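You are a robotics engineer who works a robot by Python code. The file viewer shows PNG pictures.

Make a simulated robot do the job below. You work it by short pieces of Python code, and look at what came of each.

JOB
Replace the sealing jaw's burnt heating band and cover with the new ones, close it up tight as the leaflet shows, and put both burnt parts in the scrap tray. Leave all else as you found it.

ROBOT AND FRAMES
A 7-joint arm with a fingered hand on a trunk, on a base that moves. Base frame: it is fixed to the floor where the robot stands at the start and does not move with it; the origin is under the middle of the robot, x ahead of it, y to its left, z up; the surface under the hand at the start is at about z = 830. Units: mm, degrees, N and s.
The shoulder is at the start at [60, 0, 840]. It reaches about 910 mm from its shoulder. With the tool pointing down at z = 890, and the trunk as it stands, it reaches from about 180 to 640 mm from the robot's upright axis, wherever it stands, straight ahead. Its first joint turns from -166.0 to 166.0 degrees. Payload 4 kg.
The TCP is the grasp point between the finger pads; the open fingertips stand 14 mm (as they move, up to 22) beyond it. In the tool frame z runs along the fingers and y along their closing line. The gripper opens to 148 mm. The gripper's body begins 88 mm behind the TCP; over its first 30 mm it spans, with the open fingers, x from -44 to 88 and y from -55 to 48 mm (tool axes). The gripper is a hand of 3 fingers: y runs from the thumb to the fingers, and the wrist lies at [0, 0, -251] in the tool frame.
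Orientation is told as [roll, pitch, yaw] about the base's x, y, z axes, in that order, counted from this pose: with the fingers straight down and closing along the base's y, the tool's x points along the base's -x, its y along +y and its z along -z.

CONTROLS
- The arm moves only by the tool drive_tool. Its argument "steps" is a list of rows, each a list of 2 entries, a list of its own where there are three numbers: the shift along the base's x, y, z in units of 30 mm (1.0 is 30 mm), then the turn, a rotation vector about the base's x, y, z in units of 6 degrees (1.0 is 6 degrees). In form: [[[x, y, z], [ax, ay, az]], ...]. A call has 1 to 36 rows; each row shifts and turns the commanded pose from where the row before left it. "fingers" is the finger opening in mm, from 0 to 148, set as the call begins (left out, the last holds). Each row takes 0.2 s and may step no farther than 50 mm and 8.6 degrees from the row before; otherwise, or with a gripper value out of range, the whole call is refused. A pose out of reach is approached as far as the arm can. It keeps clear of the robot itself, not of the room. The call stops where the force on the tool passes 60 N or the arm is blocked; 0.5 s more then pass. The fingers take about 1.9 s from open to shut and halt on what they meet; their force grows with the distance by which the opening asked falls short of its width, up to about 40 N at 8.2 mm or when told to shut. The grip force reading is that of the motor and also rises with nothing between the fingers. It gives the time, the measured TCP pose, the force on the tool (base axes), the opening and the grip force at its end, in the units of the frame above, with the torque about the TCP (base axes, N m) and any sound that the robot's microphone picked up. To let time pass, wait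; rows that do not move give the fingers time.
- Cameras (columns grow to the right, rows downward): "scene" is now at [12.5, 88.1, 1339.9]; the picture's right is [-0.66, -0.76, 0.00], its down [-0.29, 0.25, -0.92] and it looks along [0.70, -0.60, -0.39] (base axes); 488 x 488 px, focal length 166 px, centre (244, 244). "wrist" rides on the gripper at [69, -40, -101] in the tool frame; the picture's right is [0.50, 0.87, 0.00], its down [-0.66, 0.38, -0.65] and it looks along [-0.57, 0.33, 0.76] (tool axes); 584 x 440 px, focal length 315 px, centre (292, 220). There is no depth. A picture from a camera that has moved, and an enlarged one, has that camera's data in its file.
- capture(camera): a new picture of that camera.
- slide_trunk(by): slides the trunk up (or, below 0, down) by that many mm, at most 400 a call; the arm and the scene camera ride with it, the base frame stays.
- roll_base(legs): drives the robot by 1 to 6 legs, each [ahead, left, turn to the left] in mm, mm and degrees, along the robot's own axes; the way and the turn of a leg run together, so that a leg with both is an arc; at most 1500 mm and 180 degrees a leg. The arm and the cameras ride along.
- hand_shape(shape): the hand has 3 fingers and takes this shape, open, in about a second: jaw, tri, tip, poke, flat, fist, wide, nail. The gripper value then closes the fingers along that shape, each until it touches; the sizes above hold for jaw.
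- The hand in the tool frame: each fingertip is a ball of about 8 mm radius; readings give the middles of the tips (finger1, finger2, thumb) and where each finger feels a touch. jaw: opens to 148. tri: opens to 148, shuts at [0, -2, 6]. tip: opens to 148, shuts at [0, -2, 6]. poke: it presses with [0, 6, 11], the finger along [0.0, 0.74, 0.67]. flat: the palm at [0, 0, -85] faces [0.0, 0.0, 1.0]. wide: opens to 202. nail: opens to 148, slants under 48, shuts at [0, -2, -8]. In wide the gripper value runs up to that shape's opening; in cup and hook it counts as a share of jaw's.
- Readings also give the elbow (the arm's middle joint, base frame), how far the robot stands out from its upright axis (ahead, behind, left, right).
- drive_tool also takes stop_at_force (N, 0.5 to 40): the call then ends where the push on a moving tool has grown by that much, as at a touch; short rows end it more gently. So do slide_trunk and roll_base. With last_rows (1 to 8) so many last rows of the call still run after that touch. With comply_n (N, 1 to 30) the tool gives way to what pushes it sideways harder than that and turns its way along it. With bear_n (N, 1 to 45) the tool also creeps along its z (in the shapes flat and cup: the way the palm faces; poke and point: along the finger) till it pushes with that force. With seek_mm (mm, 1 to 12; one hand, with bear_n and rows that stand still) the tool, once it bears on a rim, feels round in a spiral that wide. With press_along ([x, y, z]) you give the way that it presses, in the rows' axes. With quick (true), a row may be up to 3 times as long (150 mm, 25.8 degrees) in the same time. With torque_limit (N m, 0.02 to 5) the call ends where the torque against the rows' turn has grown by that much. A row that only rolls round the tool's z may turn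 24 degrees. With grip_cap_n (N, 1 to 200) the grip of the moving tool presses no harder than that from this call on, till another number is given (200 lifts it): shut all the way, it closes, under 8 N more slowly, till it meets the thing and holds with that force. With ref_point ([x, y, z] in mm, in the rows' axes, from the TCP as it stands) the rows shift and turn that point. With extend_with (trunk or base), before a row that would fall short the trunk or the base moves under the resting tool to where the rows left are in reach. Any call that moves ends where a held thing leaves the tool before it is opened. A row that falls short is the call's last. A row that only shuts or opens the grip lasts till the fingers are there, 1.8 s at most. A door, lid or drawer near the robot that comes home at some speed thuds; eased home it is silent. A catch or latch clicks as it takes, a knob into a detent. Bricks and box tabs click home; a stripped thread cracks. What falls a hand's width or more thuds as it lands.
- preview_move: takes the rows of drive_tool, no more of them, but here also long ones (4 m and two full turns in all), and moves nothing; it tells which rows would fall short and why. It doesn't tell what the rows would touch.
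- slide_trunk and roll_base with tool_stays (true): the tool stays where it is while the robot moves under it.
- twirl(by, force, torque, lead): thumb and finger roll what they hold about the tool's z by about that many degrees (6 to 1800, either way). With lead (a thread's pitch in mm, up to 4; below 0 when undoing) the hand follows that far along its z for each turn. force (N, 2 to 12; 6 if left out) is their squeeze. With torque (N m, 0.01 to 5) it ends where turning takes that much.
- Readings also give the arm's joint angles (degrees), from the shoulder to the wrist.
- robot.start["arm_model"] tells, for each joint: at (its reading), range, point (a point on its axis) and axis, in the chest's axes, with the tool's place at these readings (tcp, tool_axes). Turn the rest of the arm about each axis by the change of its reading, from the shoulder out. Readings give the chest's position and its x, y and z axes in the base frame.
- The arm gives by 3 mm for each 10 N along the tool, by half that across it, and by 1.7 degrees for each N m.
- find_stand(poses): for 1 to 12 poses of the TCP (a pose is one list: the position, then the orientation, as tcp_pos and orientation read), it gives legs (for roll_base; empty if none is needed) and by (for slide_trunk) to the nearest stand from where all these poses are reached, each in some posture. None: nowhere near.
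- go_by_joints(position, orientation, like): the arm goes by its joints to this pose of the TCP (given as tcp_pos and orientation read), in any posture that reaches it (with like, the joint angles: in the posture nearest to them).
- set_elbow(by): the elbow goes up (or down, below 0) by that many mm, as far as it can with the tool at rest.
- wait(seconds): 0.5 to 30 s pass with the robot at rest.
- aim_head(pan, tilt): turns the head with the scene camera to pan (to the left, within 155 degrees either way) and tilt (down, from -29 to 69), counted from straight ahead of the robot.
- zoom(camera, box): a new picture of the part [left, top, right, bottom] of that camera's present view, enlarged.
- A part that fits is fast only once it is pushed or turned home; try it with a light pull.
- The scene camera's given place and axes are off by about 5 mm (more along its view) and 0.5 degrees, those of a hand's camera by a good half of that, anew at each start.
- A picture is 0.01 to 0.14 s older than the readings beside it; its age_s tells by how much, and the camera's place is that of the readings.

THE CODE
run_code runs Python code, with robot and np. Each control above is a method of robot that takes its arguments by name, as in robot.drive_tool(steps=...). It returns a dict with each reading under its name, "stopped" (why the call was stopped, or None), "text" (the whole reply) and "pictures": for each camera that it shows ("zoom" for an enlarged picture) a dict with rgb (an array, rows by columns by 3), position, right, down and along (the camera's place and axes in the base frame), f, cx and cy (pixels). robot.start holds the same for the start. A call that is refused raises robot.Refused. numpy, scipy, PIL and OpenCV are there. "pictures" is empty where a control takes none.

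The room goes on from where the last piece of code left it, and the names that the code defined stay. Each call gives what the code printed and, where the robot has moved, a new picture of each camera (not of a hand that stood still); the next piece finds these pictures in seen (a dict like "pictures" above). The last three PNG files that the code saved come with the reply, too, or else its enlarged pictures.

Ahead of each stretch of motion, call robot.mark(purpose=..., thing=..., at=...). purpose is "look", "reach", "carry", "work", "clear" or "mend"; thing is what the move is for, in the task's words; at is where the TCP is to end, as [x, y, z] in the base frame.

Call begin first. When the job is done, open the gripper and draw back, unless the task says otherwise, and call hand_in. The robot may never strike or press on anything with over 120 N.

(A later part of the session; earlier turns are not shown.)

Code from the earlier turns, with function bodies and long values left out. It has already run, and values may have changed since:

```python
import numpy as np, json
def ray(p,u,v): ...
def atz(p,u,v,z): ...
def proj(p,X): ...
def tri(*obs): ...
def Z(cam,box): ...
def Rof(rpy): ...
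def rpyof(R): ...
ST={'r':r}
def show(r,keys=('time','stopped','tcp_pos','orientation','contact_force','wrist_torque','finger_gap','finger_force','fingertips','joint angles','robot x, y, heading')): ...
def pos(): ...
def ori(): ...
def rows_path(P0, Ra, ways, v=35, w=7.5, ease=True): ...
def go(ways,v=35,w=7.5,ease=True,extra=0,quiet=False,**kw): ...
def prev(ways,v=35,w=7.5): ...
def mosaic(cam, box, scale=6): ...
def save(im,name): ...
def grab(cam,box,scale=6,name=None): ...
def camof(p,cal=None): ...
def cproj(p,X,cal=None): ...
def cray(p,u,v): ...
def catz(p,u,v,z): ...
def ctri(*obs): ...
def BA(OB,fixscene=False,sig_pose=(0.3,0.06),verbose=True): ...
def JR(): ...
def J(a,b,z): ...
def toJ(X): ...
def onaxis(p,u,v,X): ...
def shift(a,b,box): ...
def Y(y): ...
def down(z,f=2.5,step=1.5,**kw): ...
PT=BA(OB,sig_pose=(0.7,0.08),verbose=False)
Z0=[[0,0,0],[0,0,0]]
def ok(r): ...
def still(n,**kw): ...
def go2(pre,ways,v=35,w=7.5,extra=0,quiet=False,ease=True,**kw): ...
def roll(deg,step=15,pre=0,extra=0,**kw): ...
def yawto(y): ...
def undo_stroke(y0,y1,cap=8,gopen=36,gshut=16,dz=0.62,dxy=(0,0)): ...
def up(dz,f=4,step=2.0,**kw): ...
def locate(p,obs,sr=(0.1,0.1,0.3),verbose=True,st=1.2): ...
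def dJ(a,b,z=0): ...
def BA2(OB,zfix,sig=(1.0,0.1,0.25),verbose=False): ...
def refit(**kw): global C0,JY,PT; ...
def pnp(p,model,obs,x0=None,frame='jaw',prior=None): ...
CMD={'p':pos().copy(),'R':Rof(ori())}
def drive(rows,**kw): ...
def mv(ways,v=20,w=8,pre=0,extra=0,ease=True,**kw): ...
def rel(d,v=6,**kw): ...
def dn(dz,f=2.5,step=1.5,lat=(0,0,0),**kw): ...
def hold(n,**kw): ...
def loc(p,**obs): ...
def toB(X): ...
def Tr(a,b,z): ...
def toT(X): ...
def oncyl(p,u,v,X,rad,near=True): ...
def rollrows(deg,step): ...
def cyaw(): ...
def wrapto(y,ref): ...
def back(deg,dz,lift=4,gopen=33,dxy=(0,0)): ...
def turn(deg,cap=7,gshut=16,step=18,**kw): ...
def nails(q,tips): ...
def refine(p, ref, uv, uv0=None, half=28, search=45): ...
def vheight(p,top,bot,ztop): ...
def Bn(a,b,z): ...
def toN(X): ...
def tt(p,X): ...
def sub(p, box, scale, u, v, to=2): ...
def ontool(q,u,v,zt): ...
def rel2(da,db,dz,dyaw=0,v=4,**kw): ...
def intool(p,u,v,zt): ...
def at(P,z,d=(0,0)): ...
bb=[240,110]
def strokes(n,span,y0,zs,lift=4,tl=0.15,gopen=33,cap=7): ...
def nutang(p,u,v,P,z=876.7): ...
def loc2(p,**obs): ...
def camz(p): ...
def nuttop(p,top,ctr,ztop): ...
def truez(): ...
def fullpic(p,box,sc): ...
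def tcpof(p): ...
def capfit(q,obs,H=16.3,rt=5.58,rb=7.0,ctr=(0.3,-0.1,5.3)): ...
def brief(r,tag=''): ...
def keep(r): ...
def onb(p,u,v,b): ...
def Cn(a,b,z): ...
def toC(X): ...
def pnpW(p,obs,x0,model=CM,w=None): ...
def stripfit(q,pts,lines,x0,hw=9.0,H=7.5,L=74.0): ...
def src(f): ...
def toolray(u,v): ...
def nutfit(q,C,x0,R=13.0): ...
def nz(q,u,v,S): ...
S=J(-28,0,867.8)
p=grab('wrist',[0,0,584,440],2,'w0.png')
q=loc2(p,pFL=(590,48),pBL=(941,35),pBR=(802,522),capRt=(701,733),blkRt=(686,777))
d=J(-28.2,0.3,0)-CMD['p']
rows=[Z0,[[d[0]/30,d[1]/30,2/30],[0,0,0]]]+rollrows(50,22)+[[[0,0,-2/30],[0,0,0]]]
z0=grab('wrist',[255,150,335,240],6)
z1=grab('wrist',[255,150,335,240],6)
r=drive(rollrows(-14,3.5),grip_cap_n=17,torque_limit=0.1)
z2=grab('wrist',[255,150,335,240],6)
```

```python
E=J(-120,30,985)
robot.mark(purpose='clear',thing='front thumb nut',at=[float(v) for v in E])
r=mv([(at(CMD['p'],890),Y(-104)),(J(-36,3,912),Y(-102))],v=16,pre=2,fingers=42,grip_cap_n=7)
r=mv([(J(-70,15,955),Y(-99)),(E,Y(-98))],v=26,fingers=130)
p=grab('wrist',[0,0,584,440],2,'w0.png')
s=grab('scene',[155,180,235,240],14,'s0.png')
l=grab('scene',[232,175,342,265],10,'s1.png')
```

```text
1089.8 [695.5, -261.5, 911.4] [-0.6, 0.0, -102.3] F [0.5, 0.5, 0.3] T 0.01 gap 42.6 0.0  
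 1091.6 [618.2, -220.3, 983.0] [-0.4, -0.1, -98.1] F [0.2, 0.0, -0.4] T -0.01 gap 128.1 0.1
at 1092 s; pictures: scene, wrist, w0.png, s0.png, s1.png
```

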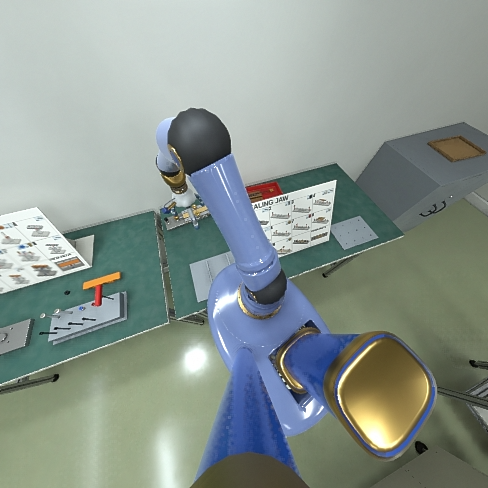

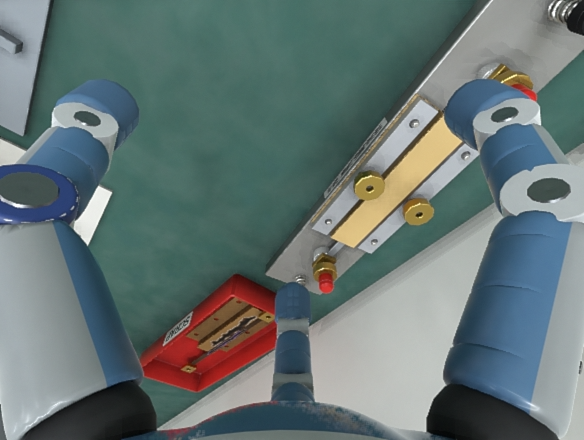

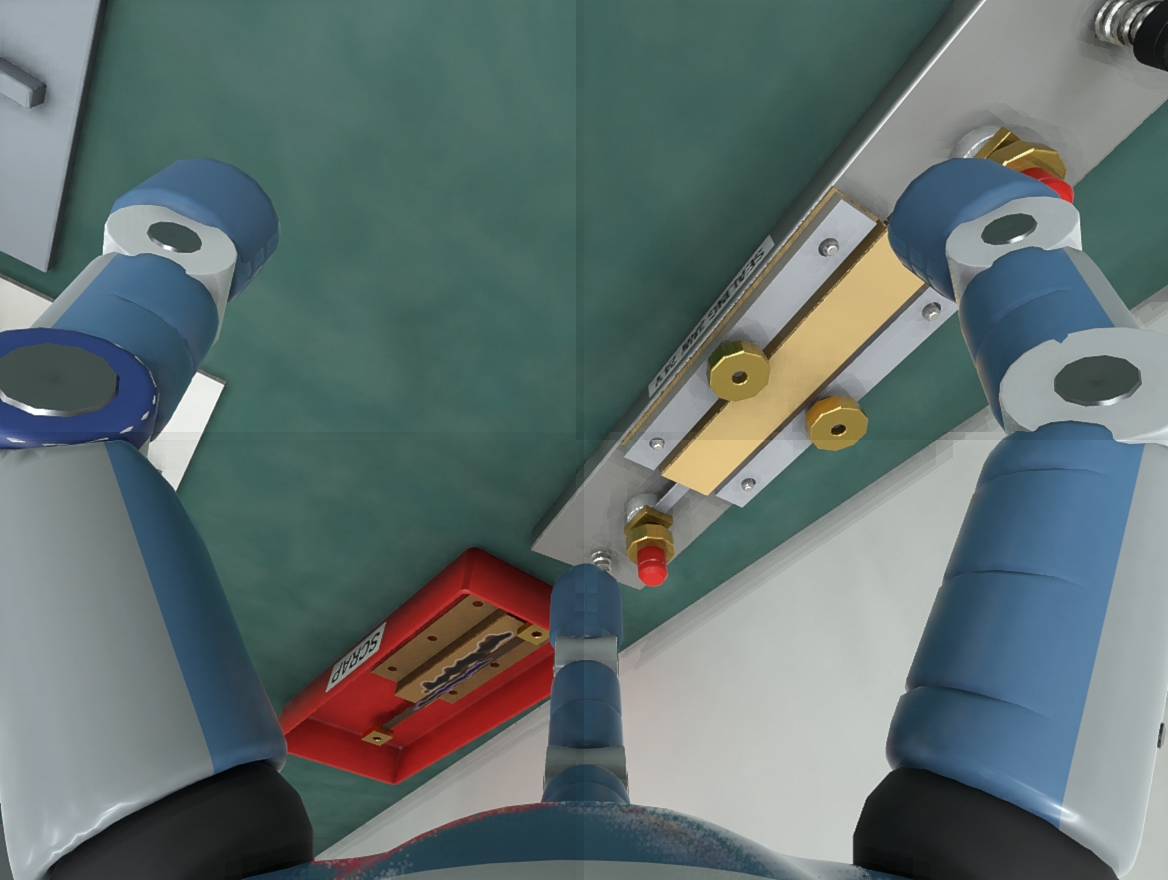

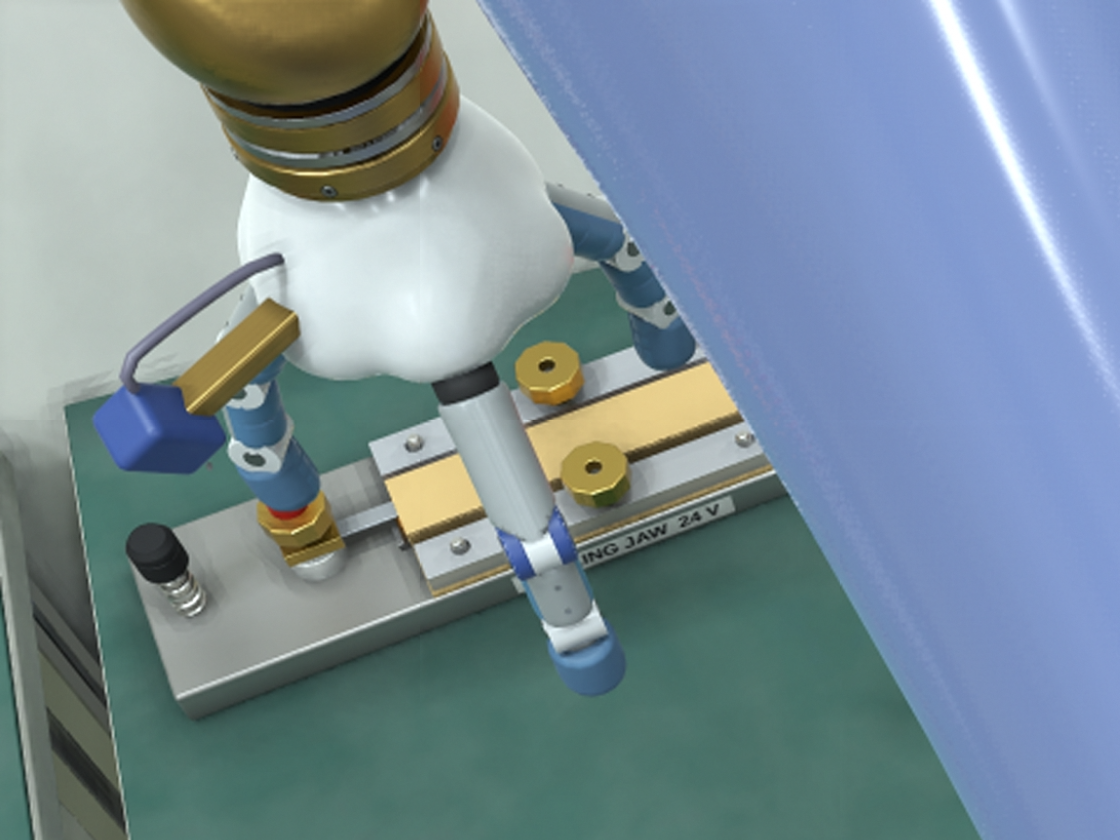

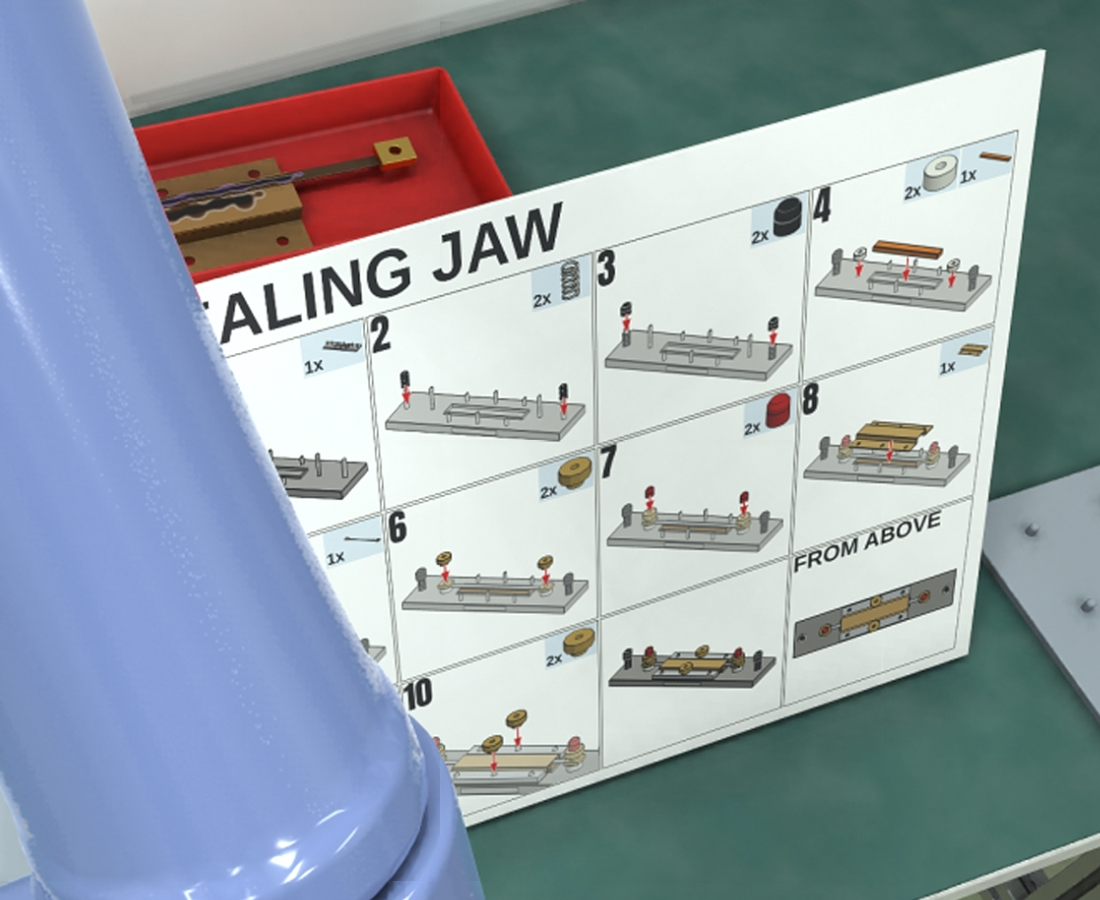

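```python
q=loc2(p,pFL=(829,249),pBL=(934,314),pFR=(657,446),pBR=(749,487),capRt=(653,577))
def hz(u,v,S):
    o,d=cray(q,u,v);t=((S-o)[:2]@d[:2])/(d[:2]@d[:2]);P=o+t*d;return round(P[2],1),round(np.linalg.norm((P-S)[:2]),1)
print('front nut',hz(739.5,377,PT['studF']),'rear nut',hz(839,430,PT['studB']))
a=grab('wrist',[270,80,500,310],5,'w1.png')
b=grab('wrist',[130,260,300,400],6,'w2.png')
c=grab('wrist',[460,0,584,120],6,'w3.png')
```

```text
res [[1.9, -0.7], [-0.9, 0.4], [0.2, -0.3], [-0.8, 0.4], [-0.3, 0.7]] tcp(jaw) [-118.    30.   983.6] rpy [ -0.4  -0.1 -98.3] true-cmd [ 2.  -0.  -1.4]
front nut (np.float64(872.5), np.float64(0.2)) rear nut (np.float64(872.7), np.float64(0.2))
at 1092 s; pictures: w1.png, w2.png, w3.png
```

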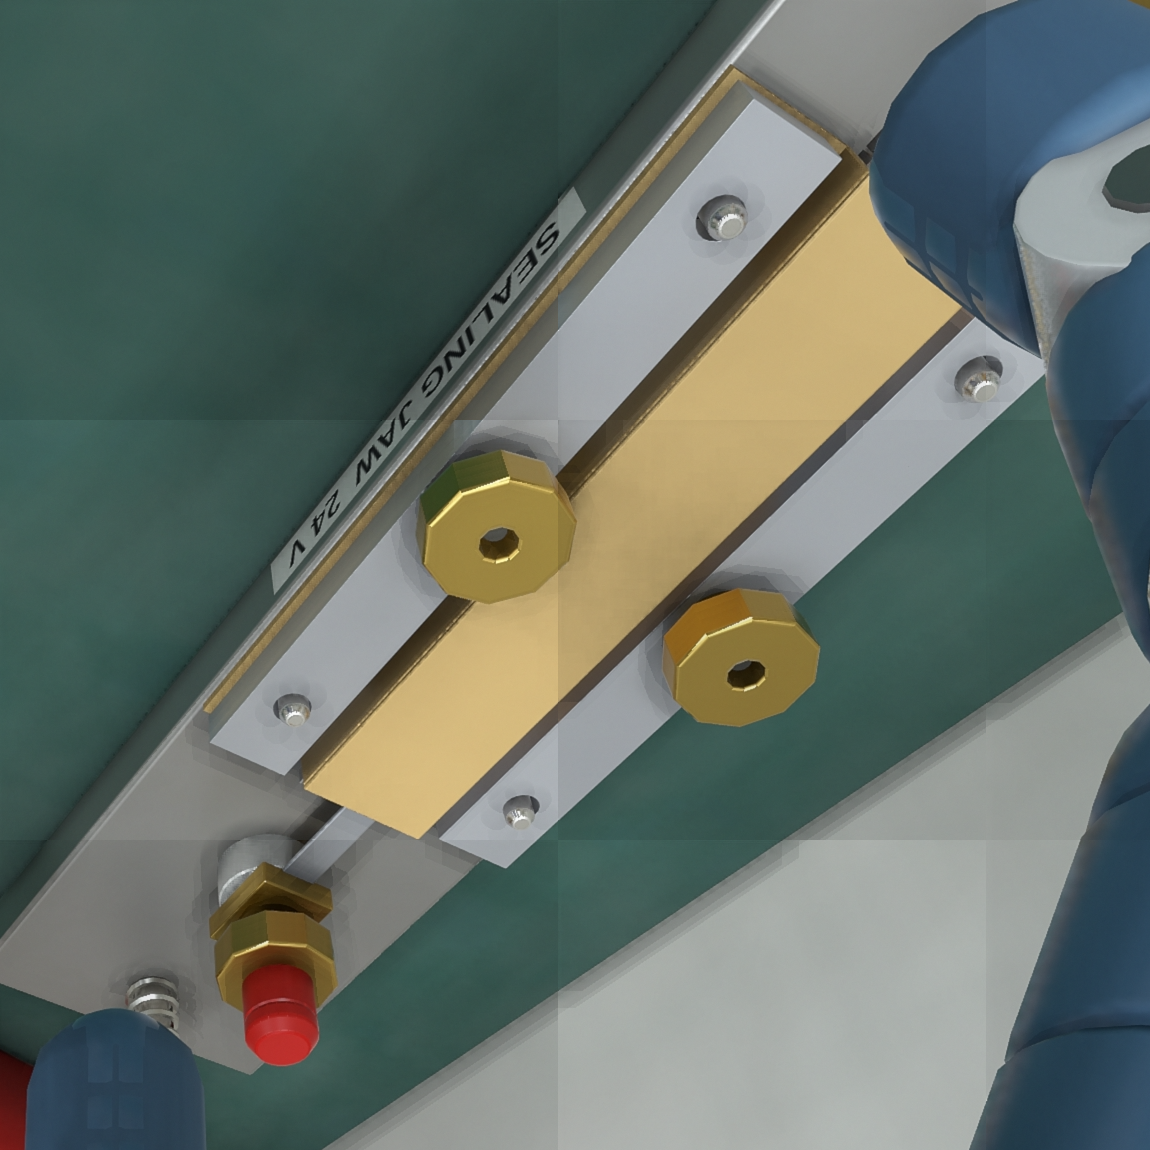

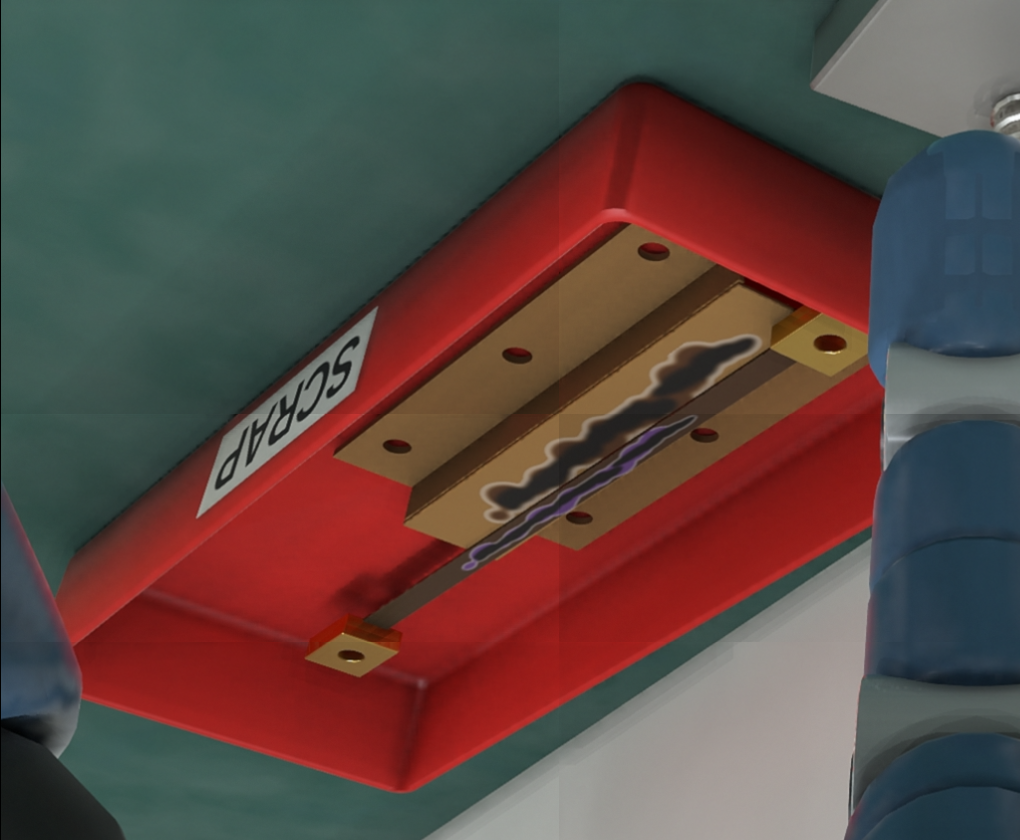

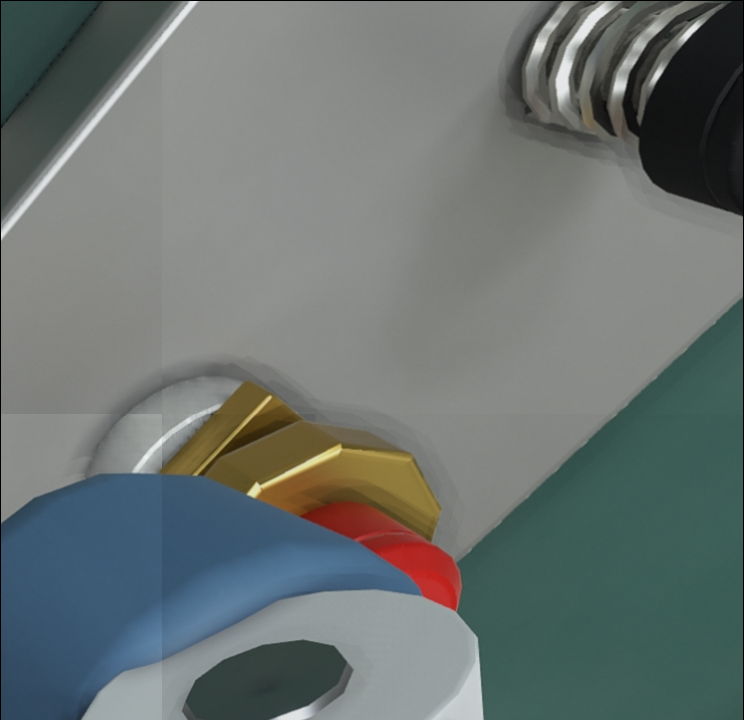

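Request:
hand_in()

```text
Handed in.
```

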